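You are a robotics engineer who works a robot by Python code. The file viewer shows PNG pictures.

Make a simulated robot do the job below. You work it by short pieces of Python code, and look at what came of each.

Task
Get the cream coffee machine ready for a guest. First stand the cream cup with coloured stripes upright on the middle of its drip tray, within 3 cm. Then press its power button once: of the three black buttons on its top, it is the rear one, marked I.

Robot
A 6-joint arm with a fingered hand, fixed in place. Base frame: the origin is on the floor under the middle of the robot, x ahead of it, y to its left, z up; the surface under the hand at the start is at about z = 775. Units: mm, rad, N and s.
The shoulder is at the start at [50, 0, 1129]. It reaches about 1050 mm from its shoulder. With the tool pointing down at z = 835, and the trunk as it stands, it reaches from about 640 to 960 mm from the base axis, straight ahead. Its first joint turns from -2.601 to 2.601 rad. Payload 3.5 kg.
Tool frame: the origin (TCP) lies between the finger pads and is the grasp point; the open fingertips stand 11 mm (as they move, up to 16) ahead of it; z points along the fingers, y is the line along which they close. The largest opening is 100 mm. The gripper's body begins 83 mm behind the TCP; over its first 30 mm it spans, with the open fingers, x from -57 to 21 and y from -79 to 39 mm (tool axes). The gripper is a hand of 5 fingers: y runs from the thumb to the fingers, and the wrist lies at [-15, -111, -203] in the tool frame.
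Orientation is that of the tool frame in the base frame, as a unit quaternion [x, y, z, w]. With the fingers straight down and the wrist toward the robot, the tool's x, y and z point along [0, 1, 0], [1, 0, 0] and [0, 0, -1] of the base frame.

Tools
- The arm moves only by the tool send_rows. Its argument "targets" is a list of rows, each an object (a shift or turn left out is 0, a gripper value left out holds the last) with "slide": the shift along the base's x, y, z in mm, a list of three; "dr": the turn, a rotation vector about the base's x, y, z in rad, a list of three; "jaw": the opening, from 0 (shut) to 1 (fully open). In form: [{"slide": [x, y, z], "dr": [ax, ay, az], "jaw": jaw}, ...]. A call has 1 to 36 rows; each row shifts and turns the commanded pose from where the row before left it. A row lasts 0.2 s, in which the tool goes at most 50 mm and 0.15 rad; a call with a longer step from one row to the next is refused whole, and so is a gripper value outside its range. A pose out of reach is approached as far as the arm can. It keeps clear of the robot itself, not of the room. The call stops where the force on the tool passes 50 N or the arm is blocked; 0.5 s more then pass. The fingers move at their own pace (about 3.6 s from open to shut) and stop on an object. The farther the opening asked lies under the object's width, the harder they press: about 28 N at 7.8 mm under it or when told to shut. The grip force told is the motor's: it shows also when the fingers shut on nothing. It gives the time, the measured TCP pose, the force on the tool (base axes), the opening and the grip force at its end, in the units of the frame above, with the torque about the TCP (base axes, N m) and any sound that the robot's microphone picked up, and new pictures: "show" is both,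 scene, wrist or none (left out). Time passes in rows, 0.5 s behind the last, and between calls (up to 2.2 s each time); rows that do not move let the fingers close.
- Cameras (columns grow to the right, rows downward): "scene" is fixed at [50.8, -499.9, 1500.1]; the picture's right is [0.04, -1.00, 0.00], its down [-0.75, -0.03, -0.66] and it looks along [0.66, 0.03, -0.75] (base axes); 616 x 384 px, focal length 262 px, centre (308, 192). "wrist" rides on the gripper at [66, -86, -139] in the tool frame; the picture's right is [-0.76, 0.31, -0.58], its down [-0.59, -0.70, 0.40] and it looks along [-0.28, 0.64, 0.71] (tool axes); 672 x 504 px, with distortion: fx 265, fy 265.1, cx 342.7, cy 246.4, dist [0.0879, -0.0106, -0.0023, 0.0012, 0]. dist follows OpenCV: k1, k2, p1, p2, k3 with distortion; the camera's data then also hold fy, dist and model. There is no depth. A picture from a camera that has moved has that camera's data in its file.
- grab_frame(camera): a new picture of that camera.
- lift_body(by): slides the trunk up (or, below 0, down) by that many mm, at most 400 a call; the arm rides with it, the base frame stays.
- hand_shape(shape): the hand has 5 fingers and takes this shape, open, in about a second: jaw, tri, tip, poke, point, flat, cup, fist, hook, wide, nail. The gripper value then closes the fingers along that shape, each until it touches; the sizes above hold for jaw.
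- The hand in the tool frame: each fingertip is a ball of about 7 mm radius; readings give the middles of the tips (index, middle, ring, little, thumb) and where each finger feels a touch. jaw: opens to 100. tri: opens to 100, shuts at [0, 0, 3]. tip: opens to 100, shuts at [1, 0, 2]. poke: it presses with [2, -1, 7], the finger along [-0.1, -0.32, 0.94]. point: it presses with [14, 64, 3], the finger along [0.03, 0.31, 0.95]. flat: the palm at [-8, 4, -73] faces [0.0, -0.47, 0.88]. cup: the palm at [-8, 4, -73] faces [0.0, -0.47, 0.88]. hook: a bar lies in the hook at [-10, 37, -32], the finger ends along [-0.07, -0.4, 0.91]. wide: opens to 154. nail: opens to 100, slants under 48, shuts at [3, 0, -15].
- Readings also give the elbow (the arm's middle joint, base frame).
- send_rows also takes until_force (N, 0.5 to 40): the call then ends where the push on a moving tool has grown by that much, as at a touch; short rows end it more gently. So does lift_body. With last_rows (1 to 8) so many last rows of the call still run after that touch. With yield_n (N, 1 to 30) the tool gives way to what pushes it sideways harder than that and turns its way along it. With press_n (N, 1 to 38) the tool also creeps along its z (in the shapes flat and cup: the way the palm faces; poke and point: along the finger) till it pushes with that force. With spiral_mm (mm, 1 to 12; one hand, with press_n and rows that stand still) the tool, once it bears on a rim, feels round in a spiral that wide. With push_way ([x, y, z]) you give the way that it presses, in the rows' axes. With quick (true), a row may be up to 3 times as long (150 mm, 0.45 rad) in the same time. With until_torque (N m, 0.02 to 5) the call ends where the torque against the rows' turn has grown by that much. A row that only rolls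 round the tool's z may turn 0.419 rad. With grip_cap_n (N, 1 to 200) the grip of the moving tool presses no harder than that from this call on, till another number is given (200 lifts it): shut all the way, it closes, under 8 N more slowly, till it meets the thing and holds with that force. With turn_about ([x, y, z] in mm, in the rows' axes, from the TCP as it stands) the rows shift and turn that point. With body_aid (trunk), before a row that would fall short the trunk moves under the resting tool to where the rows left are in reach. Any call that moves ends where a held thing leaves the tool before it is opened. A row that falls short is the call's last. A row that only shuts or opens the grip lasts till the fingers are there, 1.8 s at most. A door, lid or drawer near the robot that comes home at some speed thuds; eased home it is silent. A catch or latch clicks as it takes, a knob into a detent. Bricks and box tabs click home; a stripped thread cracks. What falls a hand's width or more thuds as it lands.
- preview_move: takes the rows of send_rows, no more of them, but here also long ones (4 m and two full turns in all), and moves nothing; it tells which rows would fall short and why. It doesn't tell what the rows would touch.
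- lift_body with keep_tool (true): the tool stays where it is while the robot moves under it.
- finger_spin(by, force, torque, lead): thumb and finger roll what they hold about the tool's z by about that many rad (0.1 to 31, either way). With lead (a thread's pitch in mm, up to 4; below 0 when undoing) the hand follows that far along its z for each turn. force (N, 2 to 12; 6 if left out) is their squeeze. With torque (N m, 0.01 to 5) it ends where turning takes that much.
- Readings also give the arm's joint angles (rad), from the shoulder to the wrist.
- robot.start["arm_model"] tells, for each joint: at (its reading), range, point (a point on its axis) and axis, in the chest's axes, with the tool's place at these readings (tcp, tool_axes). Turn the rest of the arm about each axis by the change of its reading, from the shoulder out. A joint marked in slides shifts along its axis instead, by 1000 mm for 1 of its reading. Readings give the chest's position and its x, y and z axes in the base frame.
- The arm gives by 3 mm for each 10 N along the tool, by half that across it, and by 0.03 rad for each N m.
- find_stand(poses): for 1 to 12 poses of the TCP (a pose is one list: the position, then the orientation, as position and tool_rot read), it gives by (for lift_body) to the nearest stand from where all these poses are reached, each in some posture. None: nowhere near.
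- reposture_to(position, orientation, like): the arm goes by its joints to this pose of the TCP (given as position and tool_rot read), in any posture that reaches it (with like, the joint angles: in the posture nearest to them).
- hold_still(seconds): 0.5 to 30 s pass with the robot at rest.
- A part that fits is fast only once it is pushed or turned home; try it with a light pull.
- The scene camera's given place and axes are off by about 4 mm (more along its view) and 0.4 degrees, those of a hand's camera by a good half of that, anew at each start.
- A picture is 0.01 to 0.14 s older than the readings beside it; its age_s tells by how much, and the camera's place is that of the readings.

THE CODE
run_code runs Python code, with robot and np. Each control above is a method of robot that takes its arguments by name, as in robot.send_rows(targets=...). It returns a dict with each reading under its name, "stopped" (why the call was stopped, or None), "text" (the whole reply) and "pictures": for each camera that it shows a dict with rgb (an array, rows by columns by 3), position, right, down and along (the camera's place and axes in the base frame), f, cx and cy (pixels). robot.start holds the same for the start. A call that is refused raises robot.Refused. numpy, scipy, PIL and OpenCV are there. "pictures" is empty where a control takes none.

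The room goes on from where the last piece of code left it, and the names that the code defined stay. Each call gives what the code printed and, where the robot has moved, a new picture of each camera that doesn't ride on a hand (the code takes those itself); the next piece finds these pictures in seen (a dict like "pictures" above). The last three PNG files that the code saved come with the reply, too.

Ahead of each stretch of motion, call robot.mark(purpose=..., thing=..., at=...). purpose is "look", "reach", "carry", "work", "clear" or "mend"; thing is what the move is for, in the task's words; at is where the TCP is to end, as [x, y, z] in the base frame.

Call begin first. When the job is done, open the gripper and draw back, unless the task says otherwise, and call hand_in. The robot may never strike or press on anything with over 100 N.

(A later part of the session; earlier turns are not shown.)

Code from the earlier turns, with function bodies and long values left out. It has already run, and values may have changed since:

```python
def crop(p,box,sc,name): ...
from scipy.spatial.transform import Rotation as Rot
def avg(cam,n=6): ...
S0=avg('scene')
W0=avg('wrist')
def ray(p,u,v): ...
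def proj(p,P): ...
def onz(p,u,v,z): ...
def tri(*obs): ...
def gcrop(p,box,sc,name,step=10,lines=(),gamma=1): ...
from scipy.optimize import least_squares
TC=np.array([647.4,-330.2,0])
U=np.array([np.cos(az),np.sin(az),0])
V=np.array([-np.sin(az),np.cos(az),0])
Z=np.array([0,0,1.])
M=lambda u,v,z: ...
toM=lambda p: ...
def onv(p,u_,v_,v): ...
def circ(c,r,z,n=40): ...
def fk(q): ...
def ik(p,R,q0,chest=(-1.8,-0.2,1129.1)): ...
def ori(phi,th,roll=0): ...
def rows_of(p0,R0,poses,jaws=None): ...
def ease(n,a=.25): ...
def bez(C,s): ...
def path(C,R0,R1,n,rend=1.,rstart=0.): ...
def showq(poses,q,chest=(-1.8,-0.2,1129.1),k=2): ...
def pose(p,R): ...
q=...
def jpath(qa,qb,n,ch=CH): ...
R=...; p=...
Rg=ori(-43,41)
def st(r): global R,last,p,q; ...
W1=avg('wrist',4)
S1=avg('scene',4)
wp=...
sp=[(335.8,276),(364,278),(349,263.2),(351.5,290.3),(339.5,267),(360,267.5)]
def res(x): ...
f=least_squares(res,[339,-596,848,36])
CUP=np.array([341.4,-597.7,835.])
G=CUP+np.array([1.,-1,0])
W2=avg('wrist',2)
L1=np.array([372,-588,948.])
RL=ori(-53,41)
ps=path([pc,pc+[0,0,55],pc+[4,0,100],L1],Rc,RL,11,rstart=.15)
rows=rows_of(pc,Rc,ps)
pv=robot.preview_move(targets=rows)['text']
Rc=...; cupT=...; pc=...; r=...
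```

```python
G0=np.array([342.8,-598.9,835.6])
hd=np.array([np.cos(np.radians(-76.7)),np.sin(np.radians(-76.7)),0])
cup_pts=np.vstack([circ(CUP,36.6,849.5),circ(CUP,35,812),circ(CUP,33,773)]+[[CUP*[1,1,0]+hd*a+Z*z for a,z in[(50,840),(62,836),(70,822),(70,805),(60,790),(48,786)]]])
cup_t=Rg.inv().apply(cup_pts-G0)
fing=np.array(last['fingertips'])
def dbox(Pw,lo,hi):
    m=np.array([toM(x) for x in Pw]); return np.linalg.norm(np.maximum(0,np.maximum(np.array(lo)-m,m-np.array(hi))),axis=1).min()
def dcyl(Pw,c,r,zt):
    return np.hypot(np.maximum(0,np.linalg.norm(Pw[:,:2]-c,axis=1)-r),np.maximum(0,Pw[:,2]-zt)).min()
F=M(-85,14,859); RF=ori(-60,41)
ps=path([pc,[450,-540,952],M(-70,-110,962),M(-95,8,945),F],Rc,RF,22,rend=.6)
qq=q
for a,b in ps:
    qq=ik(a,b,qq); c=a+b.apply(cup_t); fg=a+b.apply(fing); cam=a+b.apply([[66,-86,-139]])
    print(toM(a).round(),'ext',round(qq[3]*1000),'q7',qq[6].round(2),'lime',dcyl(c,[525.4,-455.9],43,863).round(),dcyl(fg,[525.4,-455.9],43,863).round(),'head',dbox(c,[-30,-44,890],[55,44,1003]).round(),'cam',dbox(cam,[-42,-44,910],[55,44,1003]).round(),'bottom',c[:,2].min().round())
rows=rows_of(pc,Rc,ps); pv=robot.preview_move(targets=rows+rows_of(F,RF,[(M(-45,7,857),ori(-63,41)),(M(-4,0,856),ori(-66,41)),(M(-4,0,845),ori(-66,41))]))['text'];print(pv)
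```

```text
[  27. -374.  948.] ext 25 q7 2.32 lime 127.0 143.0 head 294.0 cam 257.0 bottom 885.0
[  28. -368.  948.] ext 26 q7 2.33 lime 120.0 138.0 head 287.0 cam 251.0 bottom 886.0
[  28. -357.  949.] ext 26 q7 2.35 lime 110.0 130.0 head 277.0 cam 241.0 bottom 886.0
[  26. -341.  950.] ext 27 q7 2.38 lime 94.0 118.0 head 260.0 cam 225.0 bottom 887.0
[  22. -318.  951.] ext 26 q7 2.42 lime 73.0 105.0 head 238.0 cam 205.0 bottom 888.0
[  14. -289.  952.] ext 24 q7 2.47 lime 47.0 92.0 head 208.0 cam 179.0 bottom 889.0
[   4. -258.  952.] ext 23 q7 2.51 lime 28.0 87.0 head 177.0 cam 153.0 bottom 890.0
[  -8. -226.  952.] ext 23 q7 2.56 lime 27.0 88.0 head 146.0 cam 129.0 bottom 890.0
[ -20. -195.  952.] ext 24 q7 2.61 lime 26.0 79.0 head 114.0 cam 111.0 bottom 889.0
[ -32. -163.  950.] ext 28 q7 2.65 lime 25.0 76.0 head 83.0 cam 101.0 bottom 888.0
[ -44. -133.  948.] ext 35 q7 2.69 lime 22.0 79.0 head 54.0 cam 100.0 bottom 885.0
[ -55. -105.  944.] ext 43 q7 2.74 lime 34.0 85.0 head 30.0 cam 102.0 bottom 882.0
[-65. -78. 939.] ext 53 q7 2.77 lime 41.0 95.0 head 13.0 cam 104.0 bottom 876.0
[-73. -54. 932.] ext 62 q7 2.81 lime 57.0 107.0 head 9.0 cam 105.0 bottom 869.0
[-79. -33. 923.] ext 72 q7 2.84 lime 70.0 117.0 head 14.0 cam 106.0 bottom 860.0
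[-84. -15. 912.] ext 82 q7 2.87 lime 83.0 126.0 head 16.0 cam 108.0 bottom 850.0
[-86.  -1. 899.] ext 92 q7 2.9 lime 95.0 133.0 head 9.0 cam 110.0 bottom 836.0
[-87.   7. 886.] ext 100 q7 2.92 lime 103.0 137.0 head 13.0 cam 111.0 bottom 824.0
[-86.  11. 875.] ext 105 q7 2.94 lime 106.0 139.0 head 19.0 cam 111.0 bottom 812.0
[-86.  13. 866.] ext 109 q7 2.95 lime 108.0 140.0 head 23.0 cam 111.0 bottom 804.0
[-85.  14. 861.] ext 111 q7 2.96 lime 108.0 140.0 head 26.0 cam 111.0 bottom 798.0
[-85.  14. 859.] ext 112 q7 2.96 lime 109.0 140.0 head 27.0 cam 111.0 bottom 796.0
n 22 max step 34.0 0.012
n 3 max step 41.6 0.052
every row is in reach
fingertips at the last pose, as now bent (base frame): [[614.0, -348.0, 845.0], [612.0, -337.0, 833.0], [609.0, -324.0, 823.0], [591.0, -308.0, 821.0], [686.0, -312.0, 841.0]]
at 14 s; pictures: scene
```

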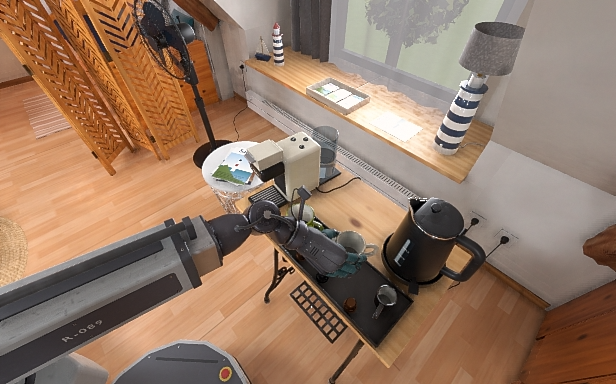

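```python
F=M(-88,10,859)
ps=path([pc,[450,-535,955],M(-100,-115,958),M(-122,4,925),F],Rc,RF,24,rend=.5)
qq=q;mins=[]
for a,b in ps:
    qq=ik(a,b,qq); c=a+b.apply(cup_t)
    mins.append([qq[3]*1000,3-qq[6],dcyl(c,[525.4,-455.9],43,863),dbox(c,[-30,-44,890],[55,44,1003])])
mins=np.min(mins,0);print(mins)
rows=rows_of(pc,Rc,ps); pv=robot.preview_move(targets=rows)['text'];print(pv)
if 'would fall short' not in pv and mins[0]>6 and mins[2]>18 and mins[3]>18:
    r=robot.send_rows(targets=rows); st(r); pc,Rc=ps[-1]
    W5=avg('wrist',3);S5=avg('scene',3)
    tray=np.array([M(-52,-52,786),M(52,-52,786),M(52,52,786),M(-52,52,786),M(-52,-52,786)])
    head=np.array([M(-27,-43,915),M(55,-43,915),M(55,43,915),M(-27,43,915),M(-27,-43,915)])
    gcrop(W5,(0,0,672,504),2,'b.png',step=50,gamma=.7,lines=[cupT(circ(CUP,36.6,849.5)),tray,head])
    gcrop(S5,(180,110,340,250),7,'c.png',gamma=.7,lines=[cupT(circ(CUP,36.6,849.5)),tray,head])
```

```text
[12.861  0.041 20.232 25.355]
n 24 max step 31.7 0.014
every row is in reach
fingertips at the last pose, as now bent (base frame): [[572.0, -280.0, 860.0], [568.0, -269.0, 847.0], [564.0, -256.0, 837.0], [544.0, -242.0, 835.0], [639.0, -236.0, 855.0]]
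None
time: 19.9
position: [599.8, -255.2, 857.3]
tool_rot: [0.789, -0.453, 0.36, 0.206]
wrist_force: [-0.6, -1.1, -2.4]
moment: [0.04, 0.01, -0.03]
opening: 62.4
grip_force: 14.9
shape: jaw
fingertips: [[5.6, 38.8, 3.9], [-11.2, 36.4, 4.4], [-28.5, 33.3, 1.0], [-43.2, 46.3, -17.0], [-1.1, -42.3, 4.5]]
touch: [[7.7, 31.5, -14.9], [-9.9, 30.6, 3.4], [-25.1, 27.5, 3.3], -, [-0.9, -37.5, 2.8]]
joint angles: [0.103, 1.314, 0.0, 0.106, -0.998, -1.56, 2.958]
elbow: [519.7, -47.8, 1004.8]
joints allow a turn about the tool's z of: [0.0, -1.571]
trunk travel left (down, up): [-624.0, 86.0]
chest position: [-0.4, 0.4, 1129.0]
chest axes: [[1.0, 0.0, 0.0005], [0.0, 1.0, -0.0004], [-0.0005, 0.0004, 1.0]]
at 20 s; pictures: scene, b.png, c.png
```

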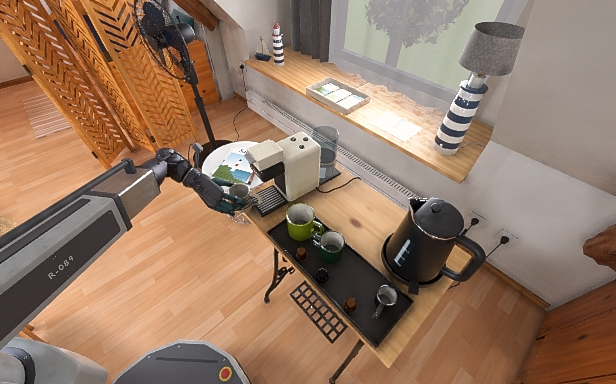

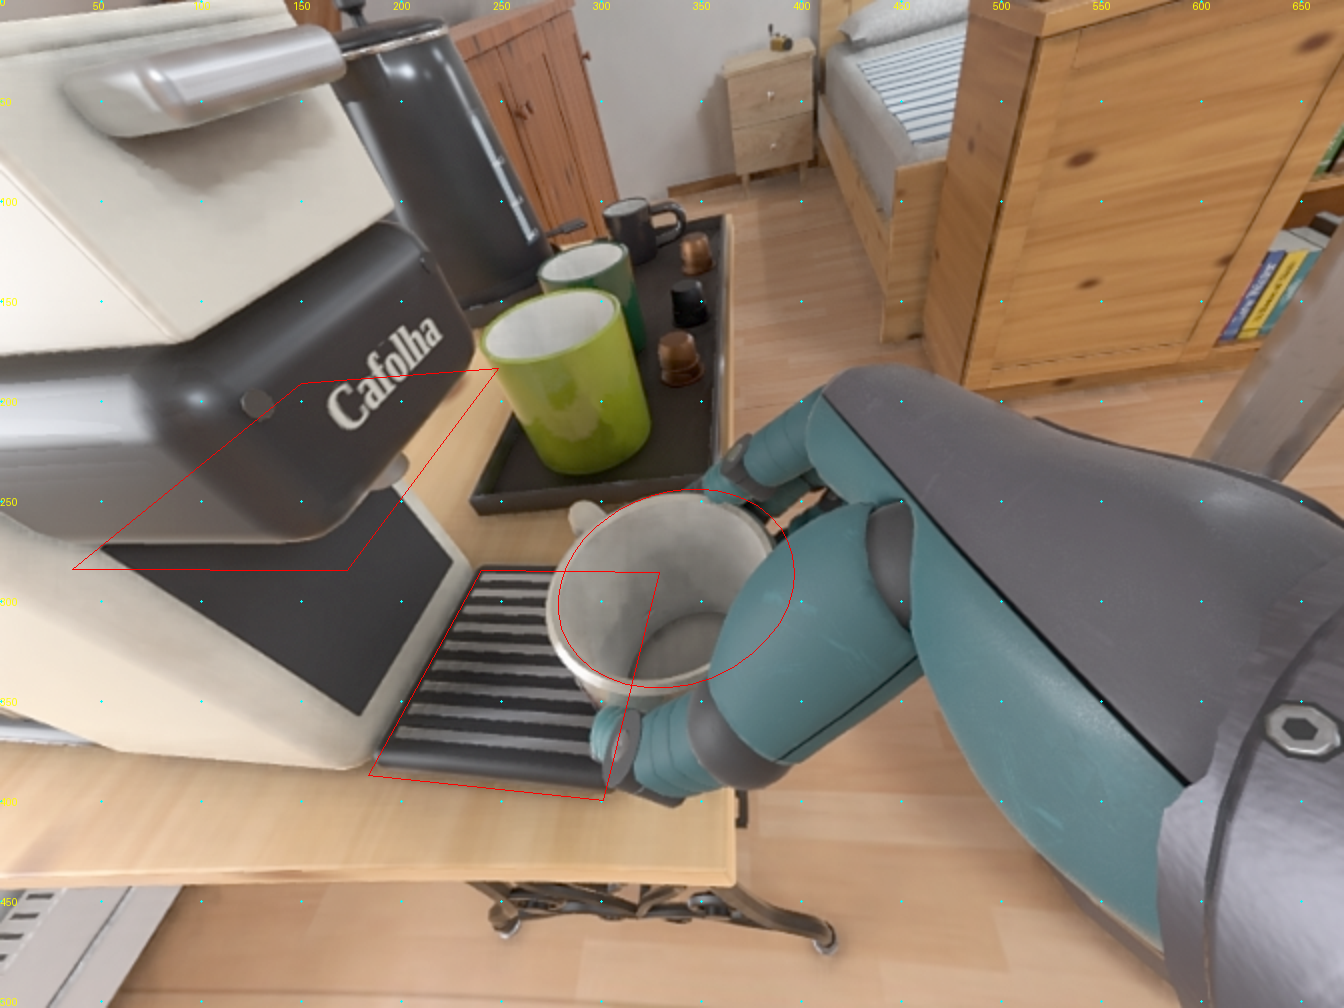

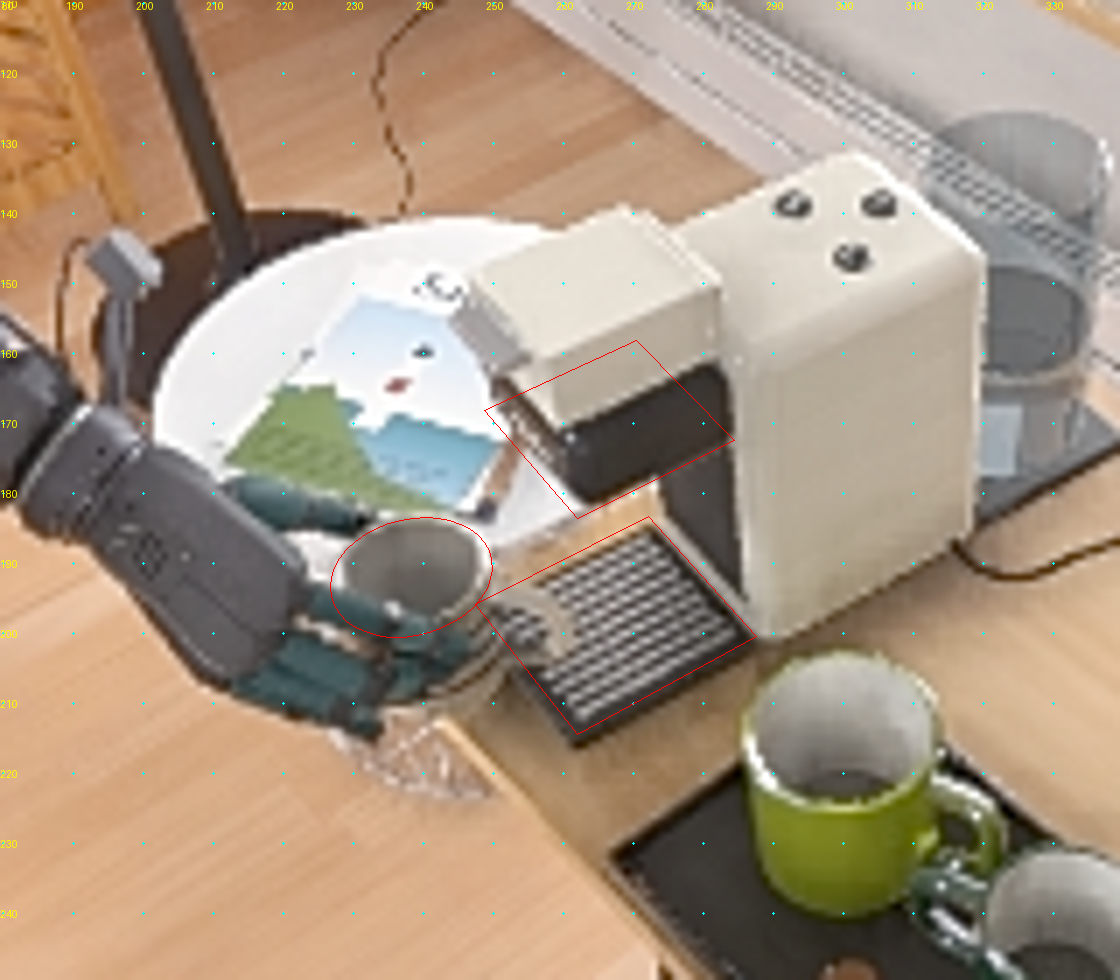

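```python
print('spout',onv(W5,197,238,0))
print('bar9B',toM(tri((W0,255,292.8),(W5,239.5,286.5),(S0,284,199.4))[0]))
print('panelBR',toM(tri((W0,262,290.3),(W5,226,280),(S0,285.8,195.8))[0]))
print('bar1B',toM(onz(W5,195.5,366,785)),toM(onz(S0,271.8,186,785)))
wp=[(272.5,302),(281,277),(300,258),(325,248),(350,246),(377,259),(281,327),(300,340),(325,345)]
for z in (868,871,874):
    f=least_squares(lambda x:[np.linalg.norm(onz(W5,*a,z)[:2]-x[:2])-x[2] for a in wp],[600,-255,36]); print(z,toM(np.r_[f.x[:2],z]),f.x[2],toM(p))
print('handle',toM(tri((W5,291,252),(S5,259.5,196))[0]))
gcrop(W5,(160,210,420,420),5,'b.png',gamma=.7)
```

```text
spout [ -5.606  -0.    905.181]
bar9B [ 43.559 -43.825 793.059]
panelBR [ 53.148 -43.041 805.443]
bar1B [ 53.166  34.863 785.   ] [ 43.911  41.516 785.   ]
868 [-84.664   9.155 868.   ] 36.99408226333595 [-88.242  10.207 857.3  ]
871 [-85.834  11.334 871.   ] 36.14818098569208 [-88.242  10.207 857.3  ]
874 [-87.004  13.513 874.   ] 35.30227972371567 [-88.242  10.207 857.3  ]
handle [-40.066 -33.68  856.316]
at 20 s; pictures: b.png
```

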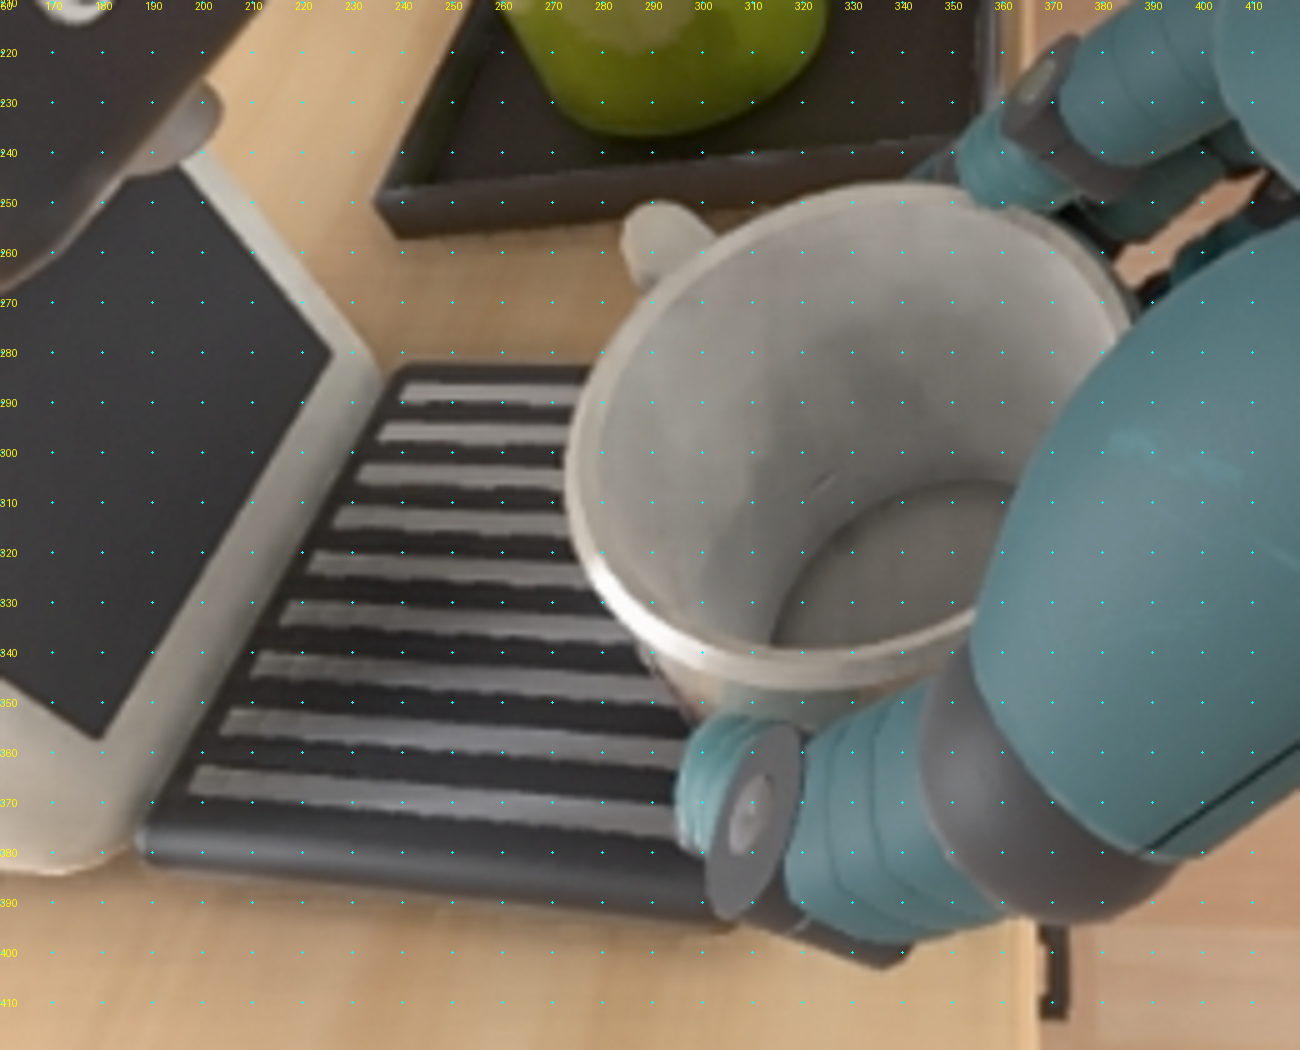

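```python
for z in(785,790,794,798): print(z,toM(onz(W5,197.5,365.3,z)),toM(onz(W5,240,287.7,z)))
for nm,obs in {'bar9B':[(W0,255.3,292.8),(W5,240,287.7)],'bar1B':[(S0,271.8,186),(W5,197.5,365.3)],'panelBR':[(W0,262,290.3),(W5,226,280)],'lidbotFR':[(W0,250,262),(W5,196,105),(S0,259.5,170)],'leverFR':[(W0,244,245.5),(W5,170,25)]}.items():
    X,e=tri(*obs);print(nm,toM(X),e)
# rounded box silhouette fit for the head
sil=[(W5,60,271),(W5,140,271),(W5,170,260),(W5,200,225),(W5,230,187),(W5,236,167),(W5,225,137),(W0,246,277),(W0,284,274),(W0,238,250),(W0,240,268),(S0,264,181),(S0,274,177.3)]
def rb(x):
    out=[]
    for o in sil:
        a,d=ray(*o); t=np.linspace(50,1000,3000); Pw=a+t[:,None]*d-TC; m=np.stack([Pw@U,Pw@V,Pw[:,2]],1)
        lo=np.array([x[0],x[1],x[3]])+x[4]; hi=np.array([90,x[2],975])-x[4]
        dd=np.maximum(lo-m,m-hi); out.append((np.linalg.norm(np.maximum(dd,0),axis=1)+np.minimum(dd.max(1),0)).min()-x[4])
    return out+[(x[4]-11)*.3,(x[1]+x[2]+2)*.5]
f=least_squares(rb,[-27,-43,43,918,11],diff_step=1e-3);print(f.x,f.fun.round(1))
```

```text
785 [ 51.584  34.181 785.   ] [ 51.228 -48.807 785.   ]
790 [ 47.209  35.821 790.   ] [ 46.861 -45.23  790.   ]
794 [ 43.709  37.134 794.   ] [ 43.368 -42.368 794.   ]
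798 [ 40.21   38.446 798.   ] [ 39.875 -39.505 798.   ]
bar9B [ 44.351 -42.828 793.303] [0.3, 0.3]
bar1B [ 42.659  36.456 792.589] [1.8, 1.8]
panelBR [ 53.574 -42.424 807.118] [0.5, 0.5]
lidbotFR [-24.148 -37.283 966.571] [0.7, 0.4, 0.4]
leverFR [-41.37  -24.304 997.383] [1.3, 1.3]
[-26.227 -48.281  43.621 919.054  10.084] [-0.6 -0.3  0.1  0.4 -0.  -0.7  1.8  0.1 -1.4 -0.7 -0.4 -0.6  2.2 -0.3
 -1.3]
at 20 s; pictures: none, as the robot has not moved
```

```python
RP=ori(-66,41); A=M(-6.5,-3,863)
ps=path([pc,M(-84,10,872),M(-30,1,867),A],Rc,RP,11,rstart=.3)
for a,b in ps: print(toM(a).round(1))
rows=rows_of(pc,Rc,ps); pv=robot.preview_move(targets=rows+[{'slide':[0,0,-14]}])['text'];print(pv)
if 'would fall short' not in pv:
    robot.mark(purpose='carry',thing='cream cup with coloured stripes',at=[float(x) for x in M(-6.5,-3,853)])
    r=robot.send_rows(targets=rows,until_force=5); st(r); pc,Rc=ps[-1]
    if r['stopped'] is None:
        r=robot.send_rows(targets=[{'slide':[0,0,-1.5]}]*11,until_force=3); st(r)
    print(toM(p))
    W6=avg('wrist',3);S6=avg('scene',3)
    tray=np.array([M(-1+a*52,-2.8+b*52,793) for a,b in[(-1,-1),(1,-1),(1,1),(-1,1),(-1,-1)]])
    gcrop(W6,(100,50,550,450),2.5,'b.png',step=50,gamma=.7,lines=[tray])
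    gcrop(S6,(200,120,330,240),8,'c.png',gamma=.7)
```

```text
[-87.7  10.  859.8]
[-85.8   9.8 862. ]
[-80.4   9.1 864.7]
[-71.5   7.7 866.6]
[-60.6   6.  867.3]
[-48.3   4.  867.2]
[-35.7   1.9 866.5]
[-23.4  -0.1 865.3]
[-13.4  -1.8 864.1]
[ -8.1  -2.7 863.3]
[ -6.5  -3.  863. ]
n 11 max step 12.9 0.018
every row is in reach
fingertips at the last pose, as now bent (base frame): [[610.0, -349.0, 849.0], [608.0, -337.0, 837.0], [605.0, -324.0, 826.0], [584.0, -308.0, 826.0], [683.0, -312.0, 845.0]]
None
time: 24.0
position: [643.9, -326.9, 862.0]
tool_rot: [0.764, -0.494, 0.35, 0.224]
wrist_force: [0.2, 0.0, -3.7]
moment: [0.01, 0.0, 0.03]
opening: 63.0
grip_force: 14.8
shape: jaw
fingertips: [[5.6, 38.8, 3.9], [-11.2, 36.4, 4.4], [-26.5, 33.4, 1.8], [-43.6, 51.7, -19.0], [-1.1, -42.3, 4.5]]
touch: [[6.8, 31.8, -13.6], [-11.7, 31.6, 4.4], [-24.9, 27.9, 3.1], -, [0.0, -38.6, 2.7]]
joint angles: [0.208, 1.347, 0.0, 0.178, -1.0, -1.581, 2.932]
elbow: [580.4, -115.3, 1003.3]
joints allow a turn about the tool's z of: [0.0, -2.618]
trunk travel left (down, up): [-624.0, 86.0]
chest position: [-0.2, 0.2, 1129.0]
chest axes: [[1.0, 0.0, 0.0004], [0.0, 1.0, -0.0002], [-0.0004, 0.0002, 1.0]]
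stopped in row 11: the force on the tool changed by as much as was asked; the commanded pose now lies on the row's line, as far along as the tool got
time: 27.0
position: [641.7, -326.8, 847.1]
tool_rot: [0.764, -0.494, 0.35, 0.224]
wrist_force: [-0.3, 0.7, -2.3]
moment: [0.0, -0.05, -0.01]
opening: 63.4
grip_force: 15.0
shape: jaw
fingertips: [[5.6, 38.8, 3.9], [-11.0, 35.7, 4.5], [-26.8, 32.4, 0.4], [-43.6, 51.7, -19.0], [-1.1, -42.3, 4.5]]
touch: [[6.5, 30.7, -14.7], [-10.4, 30.6, 4.1], [-24.7, 26.8, 3.3], -, [-0.9, -37.5, 2.3]]
joint angles: [0.208, 1.326, 0.0, 0.18, -1.0, -1.569, 2.95]
elbow: [582.0, -110.0, 993.2]
joints allow a turn about the tool's z of: [0.0, -2.618]
trunk travel left (down, up): [-624.0, 86.0]
chest position: [-0.3, 0.3, 1129.0]
chest axes: [[1.0, 0.0, 0.0004], [0.0, 1.0, -0.0002], [-0.0004, 0.0002, 1.0]]
stopped in row 11: the force on the tool changed by as much as was asked; the commanded pose now lies on the row's line, as far along as the tool got
[ -6.229  -2.29  847.1  ]
at 27 s; pictures: scene, b.png, c.png
```

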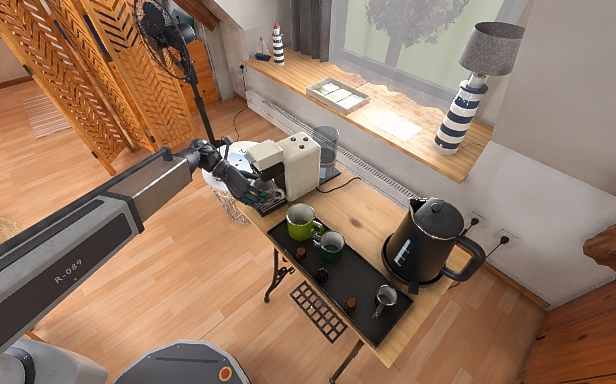

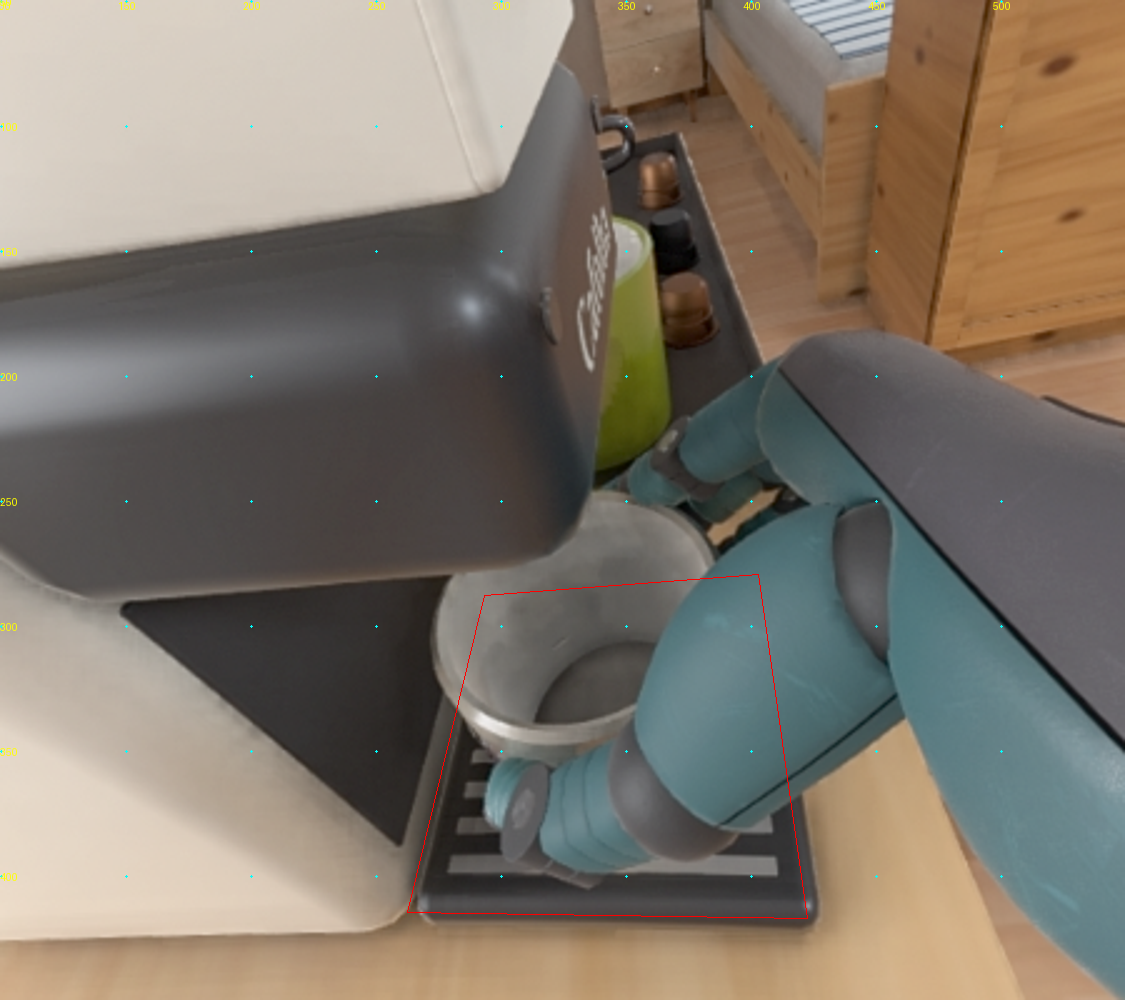

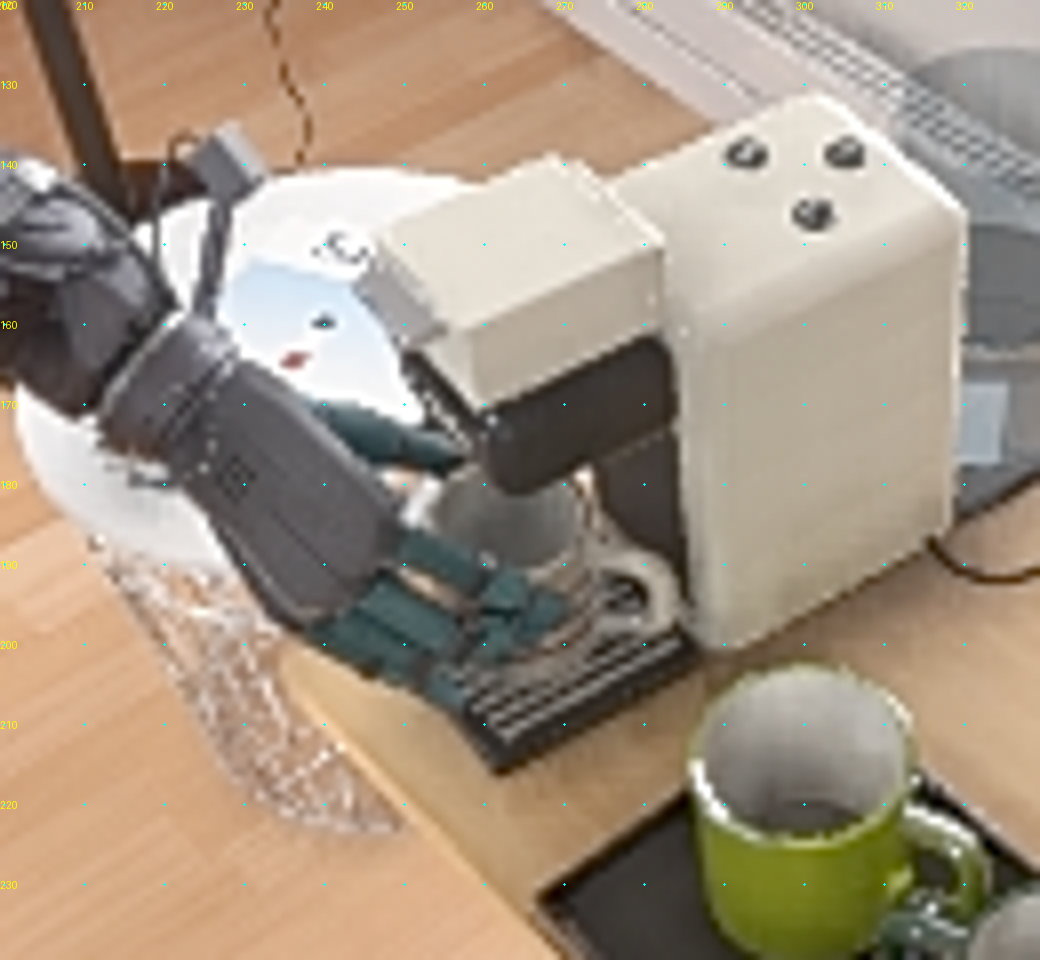

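```python
r=robot.hold_still(seconds=0.6); print(r['text'])
for nm,obs in {'bar1B':[(W6,279,394.5),(W5,197.5,365.3)],'bar1F':[(W6,410,395.5),(W0,204.3,258.4)],'panelBL':[(W6,260,387.5),(W5,179.5,357.5)]}.items():
    X,e=tri(*obs);print(nm,toM(X),e)
print('table',tri((W0,170,249.5),(W5,366,441),(S0,235,203.5)))
print('ktray corner',tri((W0,276,318.5),(W5,235,249)))
```

```text
time: 27.6
position: [641.7, -326.9, 847.1]
tool_rot: [0.763, -0.495, 0.35, 0.224]
wrist_force: [-0.5, -1.1, -1.9]
mean force: [0.32, -0.12, -2.07]
moment: [0.03, -0.01, 0.0]
opening: 63.4
grip_force: 15.1
shape: jaw
fingertips: [[5.6, 38.8, 3.9], [-11.0, 35.7, 4.5], [-26.8, 32.4, 0.4], [-43.6, 51.7, -19.0], [-1.1, -42.3, 4.5]]
touch: [[7.3, 31.0, -13.9], [-10.8, 29.3, 4.9], [-25.5, 27.8, 3.5], -, [0.0, -38.4, 4.2]]
joint angles: [0.208, 1.326, 0.0, 0.18, -1.0, -1.569, 2.95]
elbow: [582.0, -110.0, 993.2]
trunk travel left (down, up): [-624.0, 86.0]
chest position: [-0.3, 0.3, 1129.0]
chest axes: [[1.0, 0.0, 0.0004], [0.0, 1.0, -0.0002], [-0.0004, 0.0002, 1.0]]
bar1B [ 40.262  38.702 797.88 ] [0.3, 0.3]
bar1F [-46.692  37.8   792.853] [0.5, 0.5]
panelBL [ 48.725  38.277 810.888] [0.4, 0.4]
table (array([ 637.223, -211.55 ,  763.83 ]), [2.0, 0.8, 1.3])
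ktray corner (array([ 618.871, -458.694,  791.82 ]), [0.5, 0.5])
at 28 s; pictures: scene
```

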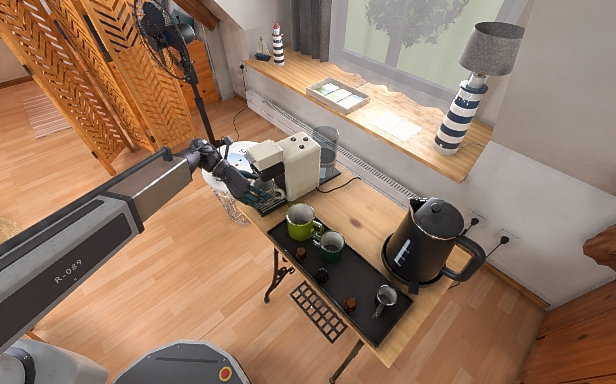

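```python
r=robot.send_rows(targets=[{'slide':[0,0,-.8]},{'slide':[0,0,-.7]},{},{},{}]); st(r)
```

```text
None
time: 28.7
position: [642.0, -326.6, 846.6]
tool_rot: [0.763, -0.495, 0.35, 0.224]
wrist_force: [-1.8, 0.9, 1.5]
mean force: [-1.29, 0.25, 1.13]
moment: [0.0, -0.02, -0.02]
opening: 63.5
grip_force: 15.3
shape: jaw
fingertips: [[5.6, 38.8, 3.9], [-10.6, 36.3, 3.4], [-26.9, 33.0, 0.8], [-43.6, 51.7, -19.0], [-1.1, -42.3, 4.5]]
touch: [[6.4, 30.6, -16.0], [-9.9, 31.4, 4.6], [-25.5, 28.6, 3.2], -, [0.6, -37.2, 3.0]]
joint angles: [0.208, 1.325, 0.0, 0.182, -1.0, -1.569, 2.951]
elbow: [582.0, -110.0, 993.2]
joints allow a turn about the tool's z of: [0.0, -2.618]
trunk travel left (down, up): [-624.0, 86.0]
chest position: [-0.7, 0.5, 1129.1]
chest axes: [[1.0, 0.0, 0.0008], [0.0, 1.0, -0.0004], [-0.0008, 0.0004, 1.0]]
at 29 s; pictures: scene
```

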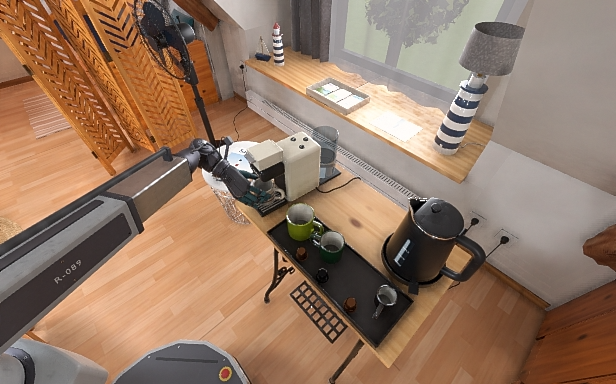

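```python
pc=p.copy()+[0,0,-.3]; Rc=RP
a2=np.array([np.cos(np.radians(-66)),np.sin(np.radians(-66)),0])
B=pc-92*a2+36*Z; RB=ori(-60,44)
ps=path([pc,pc-55*a2+4*Z,B],Rc,RB,8,rstart=.25)
showq(ps,q,k=1); print(toM(B))
rows=rows_of(pc,Rc,ps); pv=robot.preview_move(targets=rows)['text'];print(pv)
if 'would fall short' not in pv:
    robot.mark(purpose='clear',thing='cream cup with coloured stripes',at=[float(x) for x in B])
    r=robot.send_rows(targets=[{'jaw':0.97}]); print(r['opening'],r['fingertips'],r.get('touch'))
    if r['opening']>90:
        r=robot.send_rows(targets=rows); st(r); pc,Rc=ps[-1]
    W7=avg('wrist',3);S7=avg('scene',3)
    cc=M(-3.6,-2,0)
    gcrop(W7,(50,130,450,480),3,'b.png',step=50,gamma=.7,lines=[tray,circ(cc,36.6,861),circ(cc,33,791)])
    gcrop(S7,(200,120,330,240),8,'c.png',gamma=.7)
```

```text
0 [ 640. -322.  847.] [ 0.2   1.33 -0.    0.18 -1.   -1.58  2.95] ext 179
1 [ 635. -310.  848.] [ 0.19  1.32  0.    0.17 -0.99 -1.59  2.96] ext 171
2 [ 628. -295.  852.] [ 0.16  1.33  0.    0.16 -0.99 -1.6   2.96] ext 159
3 [ 621. -280.  857.] [ 0.14  1.33  0.    0.15 -0.98 -1.6   2.95] ext 145
4 [ 615. -267.  864.] [ 0.12  1.34  0.    0.13 -0.97 -1.61  2.93] ext 132
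5 [ 610. -254.  872.] [ 0.11  1.36  0.    0.12 -0.96 -1.61  2.91] ext 119
6 [ 606. -245.  880.] [ 0.09  1.37 -0.    0.11 -0.96 -1.62  2.9 ] ext 110
7 [ 605. -243.  882.] [ 0.09  1.37  0.    0.11 -0.96 -1.62  2.89] ext 107
[-95.061  21.88  882.3  ]
n 8 max step 17.2 0.026
every row is in reach
fingertips at the last pose, as now bent (base frame): [[575.0, -268.0, 883.0], [571.0, -256.0, 870.0], [567.0, -243.0, 861.0], [538.0, -230.0, 864.0], [644.0, -223.0, 878.0]]
98.5 [[5.4, 55.3, 0.2], [-10.6, 55.5, 3.6], [-27.5, 54.0, 1.8], [-42.8, 54.0, -21.2], [0.3, -56.6, 2.8]] None
None
time: 32.6
position: [603.9, -242.4, 881.2]
tool_rot: [0.799, -0.458, 0.338, 0.194]
wrist_force: [1.2, 0.0, -0.8]
moment: [0.0, -0.02, 0.02]
opening: 97.5
grip_force: 0.1
shape: jaw
fingertips: [[5.4, 53.4, -0.1], [-10.6, 55.5, 3.6], [-28.0, 55.7, 1.0], [-43.0, 52.6, -20.5], [-0.4, -55.7, 3.1]]
joint angles: [0.091, 1.37, 0.0, 0.106, -0.955, -1.614, 2.887]
elbow: [524.6, -45.9, 1029.1]
joints allow a turn about the tool's z of: [0.175, -1.396]
trunk travel left (down, up): [-624.0, 86.0]
chest position: [-0.5, 0.5, 1129.0]
chest axes: [[1.0, 0.0, 0.0007], [0.0, 1.0, -0.0005], [-0.0007, 0.0005, 1.0]]
at 33 s; pictures: scene, b.png, c.png
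```

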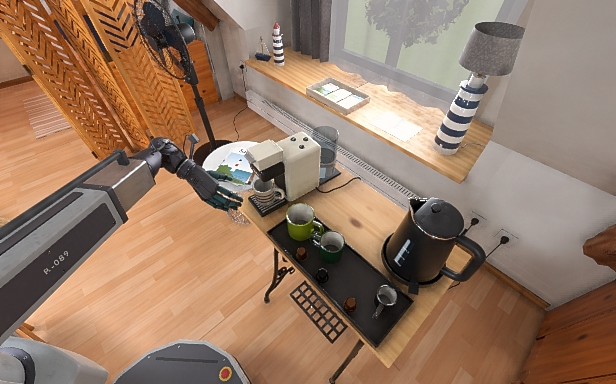

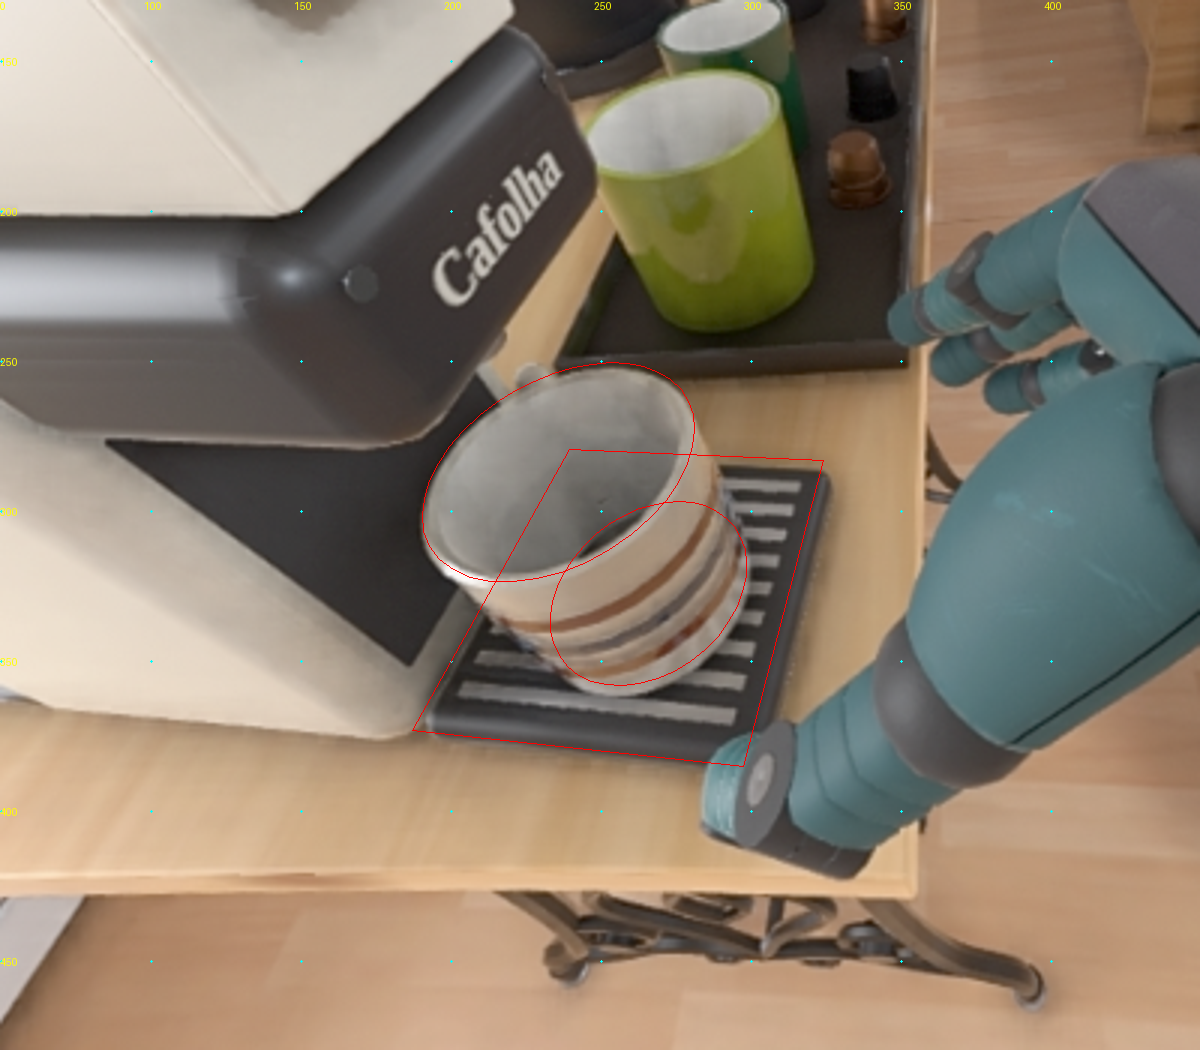

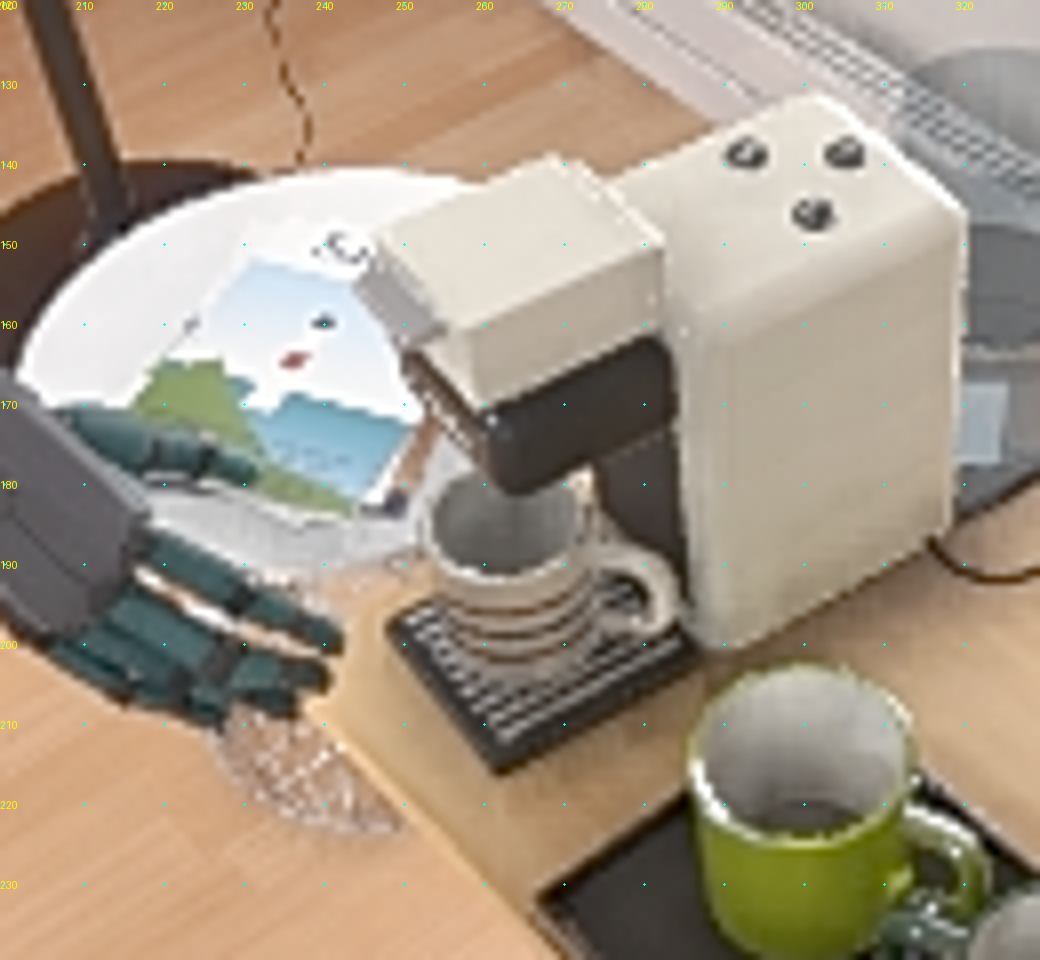

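```python
BT=np.array([749.,-461.5,977.])
robot.mark(purpose='reach',thing='power button marked I',at=[float(x) for x in BT+[0,0,7]])
r=robot.hand_shape(shape='poke'); st(r)
W8=avg('wrist',3)
TIP=np.array([2,-1,7.]); 
def pori(wr_az,d):
    d=np.array(d,float);d/=np.linalg.norm(d); w=np.array([-15,-111,-203.])-TIP; w-=d*(w@d); w/=np.linalg.norm(w)
    W_=np.array([np.cos(np.radians(wr_az)),np.sin(np.radians(wr_az)),0])
    return Rot.from_matrix(np.stack([-Z,W_,np.cross(-Z,W_)],1)@np.stack([d,w,np.cross(d,w)],1).T)
for wa in(80,90,100,120):
    RK=pori(wa,[-.07,-.28,.96]); T=BT-RK.apply(TIP)
    print(wa,np.degrees((RK*Rc.inv()).magnitude()).round(),ik(T,RK,q).round(2))
    print([toM(T+RK.apply(x)).round().tolist() for x in r['fingertips']+[[66,-86,-139],[-15,-111,-203],[-15,-53,-90]]])
gcrop(W8,(0,0,672,504),2,'b.png',step=50,gamma=.7,lines=[[p+R.apply(TIP)],[p+R.apply(TIP+35*np.array([-.07,-.28,.96]))]])
```

```text
None
time: 34.2
position: [603.9, -242.6, 881.2]
tool_rot: [0.798, -0.459, 0.339, 0.193]
wrist_force: [0.4, 0.4, -0.3]
moment: [-0.03, 0.01, 0.01]
opening: 0.0
grip_force: 0.0
shape: poke
fingertips: [[0.7, 12.4, 3.2], [-10.1, -8.0, -23.9], [-23.6, -15.0, -36.1], [-36.0, -13.3, -39.8], [37.2, 40.0, -28.1]]
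joint angles: [0.091, 1.368, 0.0, 0.106, -0.955, -1.614, 2.889]
elbow: [524.6, -45.9, 1029.1]
trunk travel left (down, up): [-624.0, 86.0]
chest position: [-0.5, 0.5, 1129.1]
chest axes: [[1.0, 0.0, 0.0007], [0.0, 1.0, -0.0005], [-0.0007, 0.0005, 1.0]]
80 55.0 [ 0.39  1.59  0.    0.31 -0.93 -1.51  1.59]
[[171.0, -15.0, 984.0], [146.0, 2.0, 1004.0], [129.0, 4.0, 1013.0], [118.0, -3.0, 1016.0], [209.0, -12.0, 1025.0], [151.0, 130.0, 1098.0], [56.0, 122.0, 1146.0], [107.0, 51.0, 1054.0]]
90 61.0 [ 0.4   1.59 -0.    0.28 -0.91 -1.36  1.47]
[[172.0, -14.0, 984.0], [145.0, -1.0, 1004.0], [128.0, -3.0, 1013.0], [119.0, -12.0, 1016.0], [209.0, -5.0, 1025.0], [128.0, 125.0, 1098.0], [36.0, 101.0, 1146.0], [98.0, 40.0, 1054.0]]
100 68.0 [ 0.42  1.59 -0.    0.25 -0.87 -1.21  1.35]
[[174.0, -13.0, 984.0], [145.0, -5.0, 1004.0], [128.0, -10.0, 1013.0], [121.0, -20.0, 1016.0], [209.0, 3.0, 1025.0], [106.0, 117.0, 1098.0], [20.0, 77.0, 1146.0], [92.0, 27.0, 1054.0]]
120 83.0 [ 0.48  1.6  -0.    0.21 -0.7  -0.92  1.02]
[[177.0, -9.0, 984.0], [147.0, -12.0, 1004.0], [133.0, -22.0, 1013.0], [129.0, -34.0, 1016.0], [204.0, 17.0, 1025.0], [68.0, 89.0, 1098.0], [1.0, 22.0, 1146.0], [86.0, 0.0, 1054.0]]
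at 34 s; pictures: scene, b.png
```

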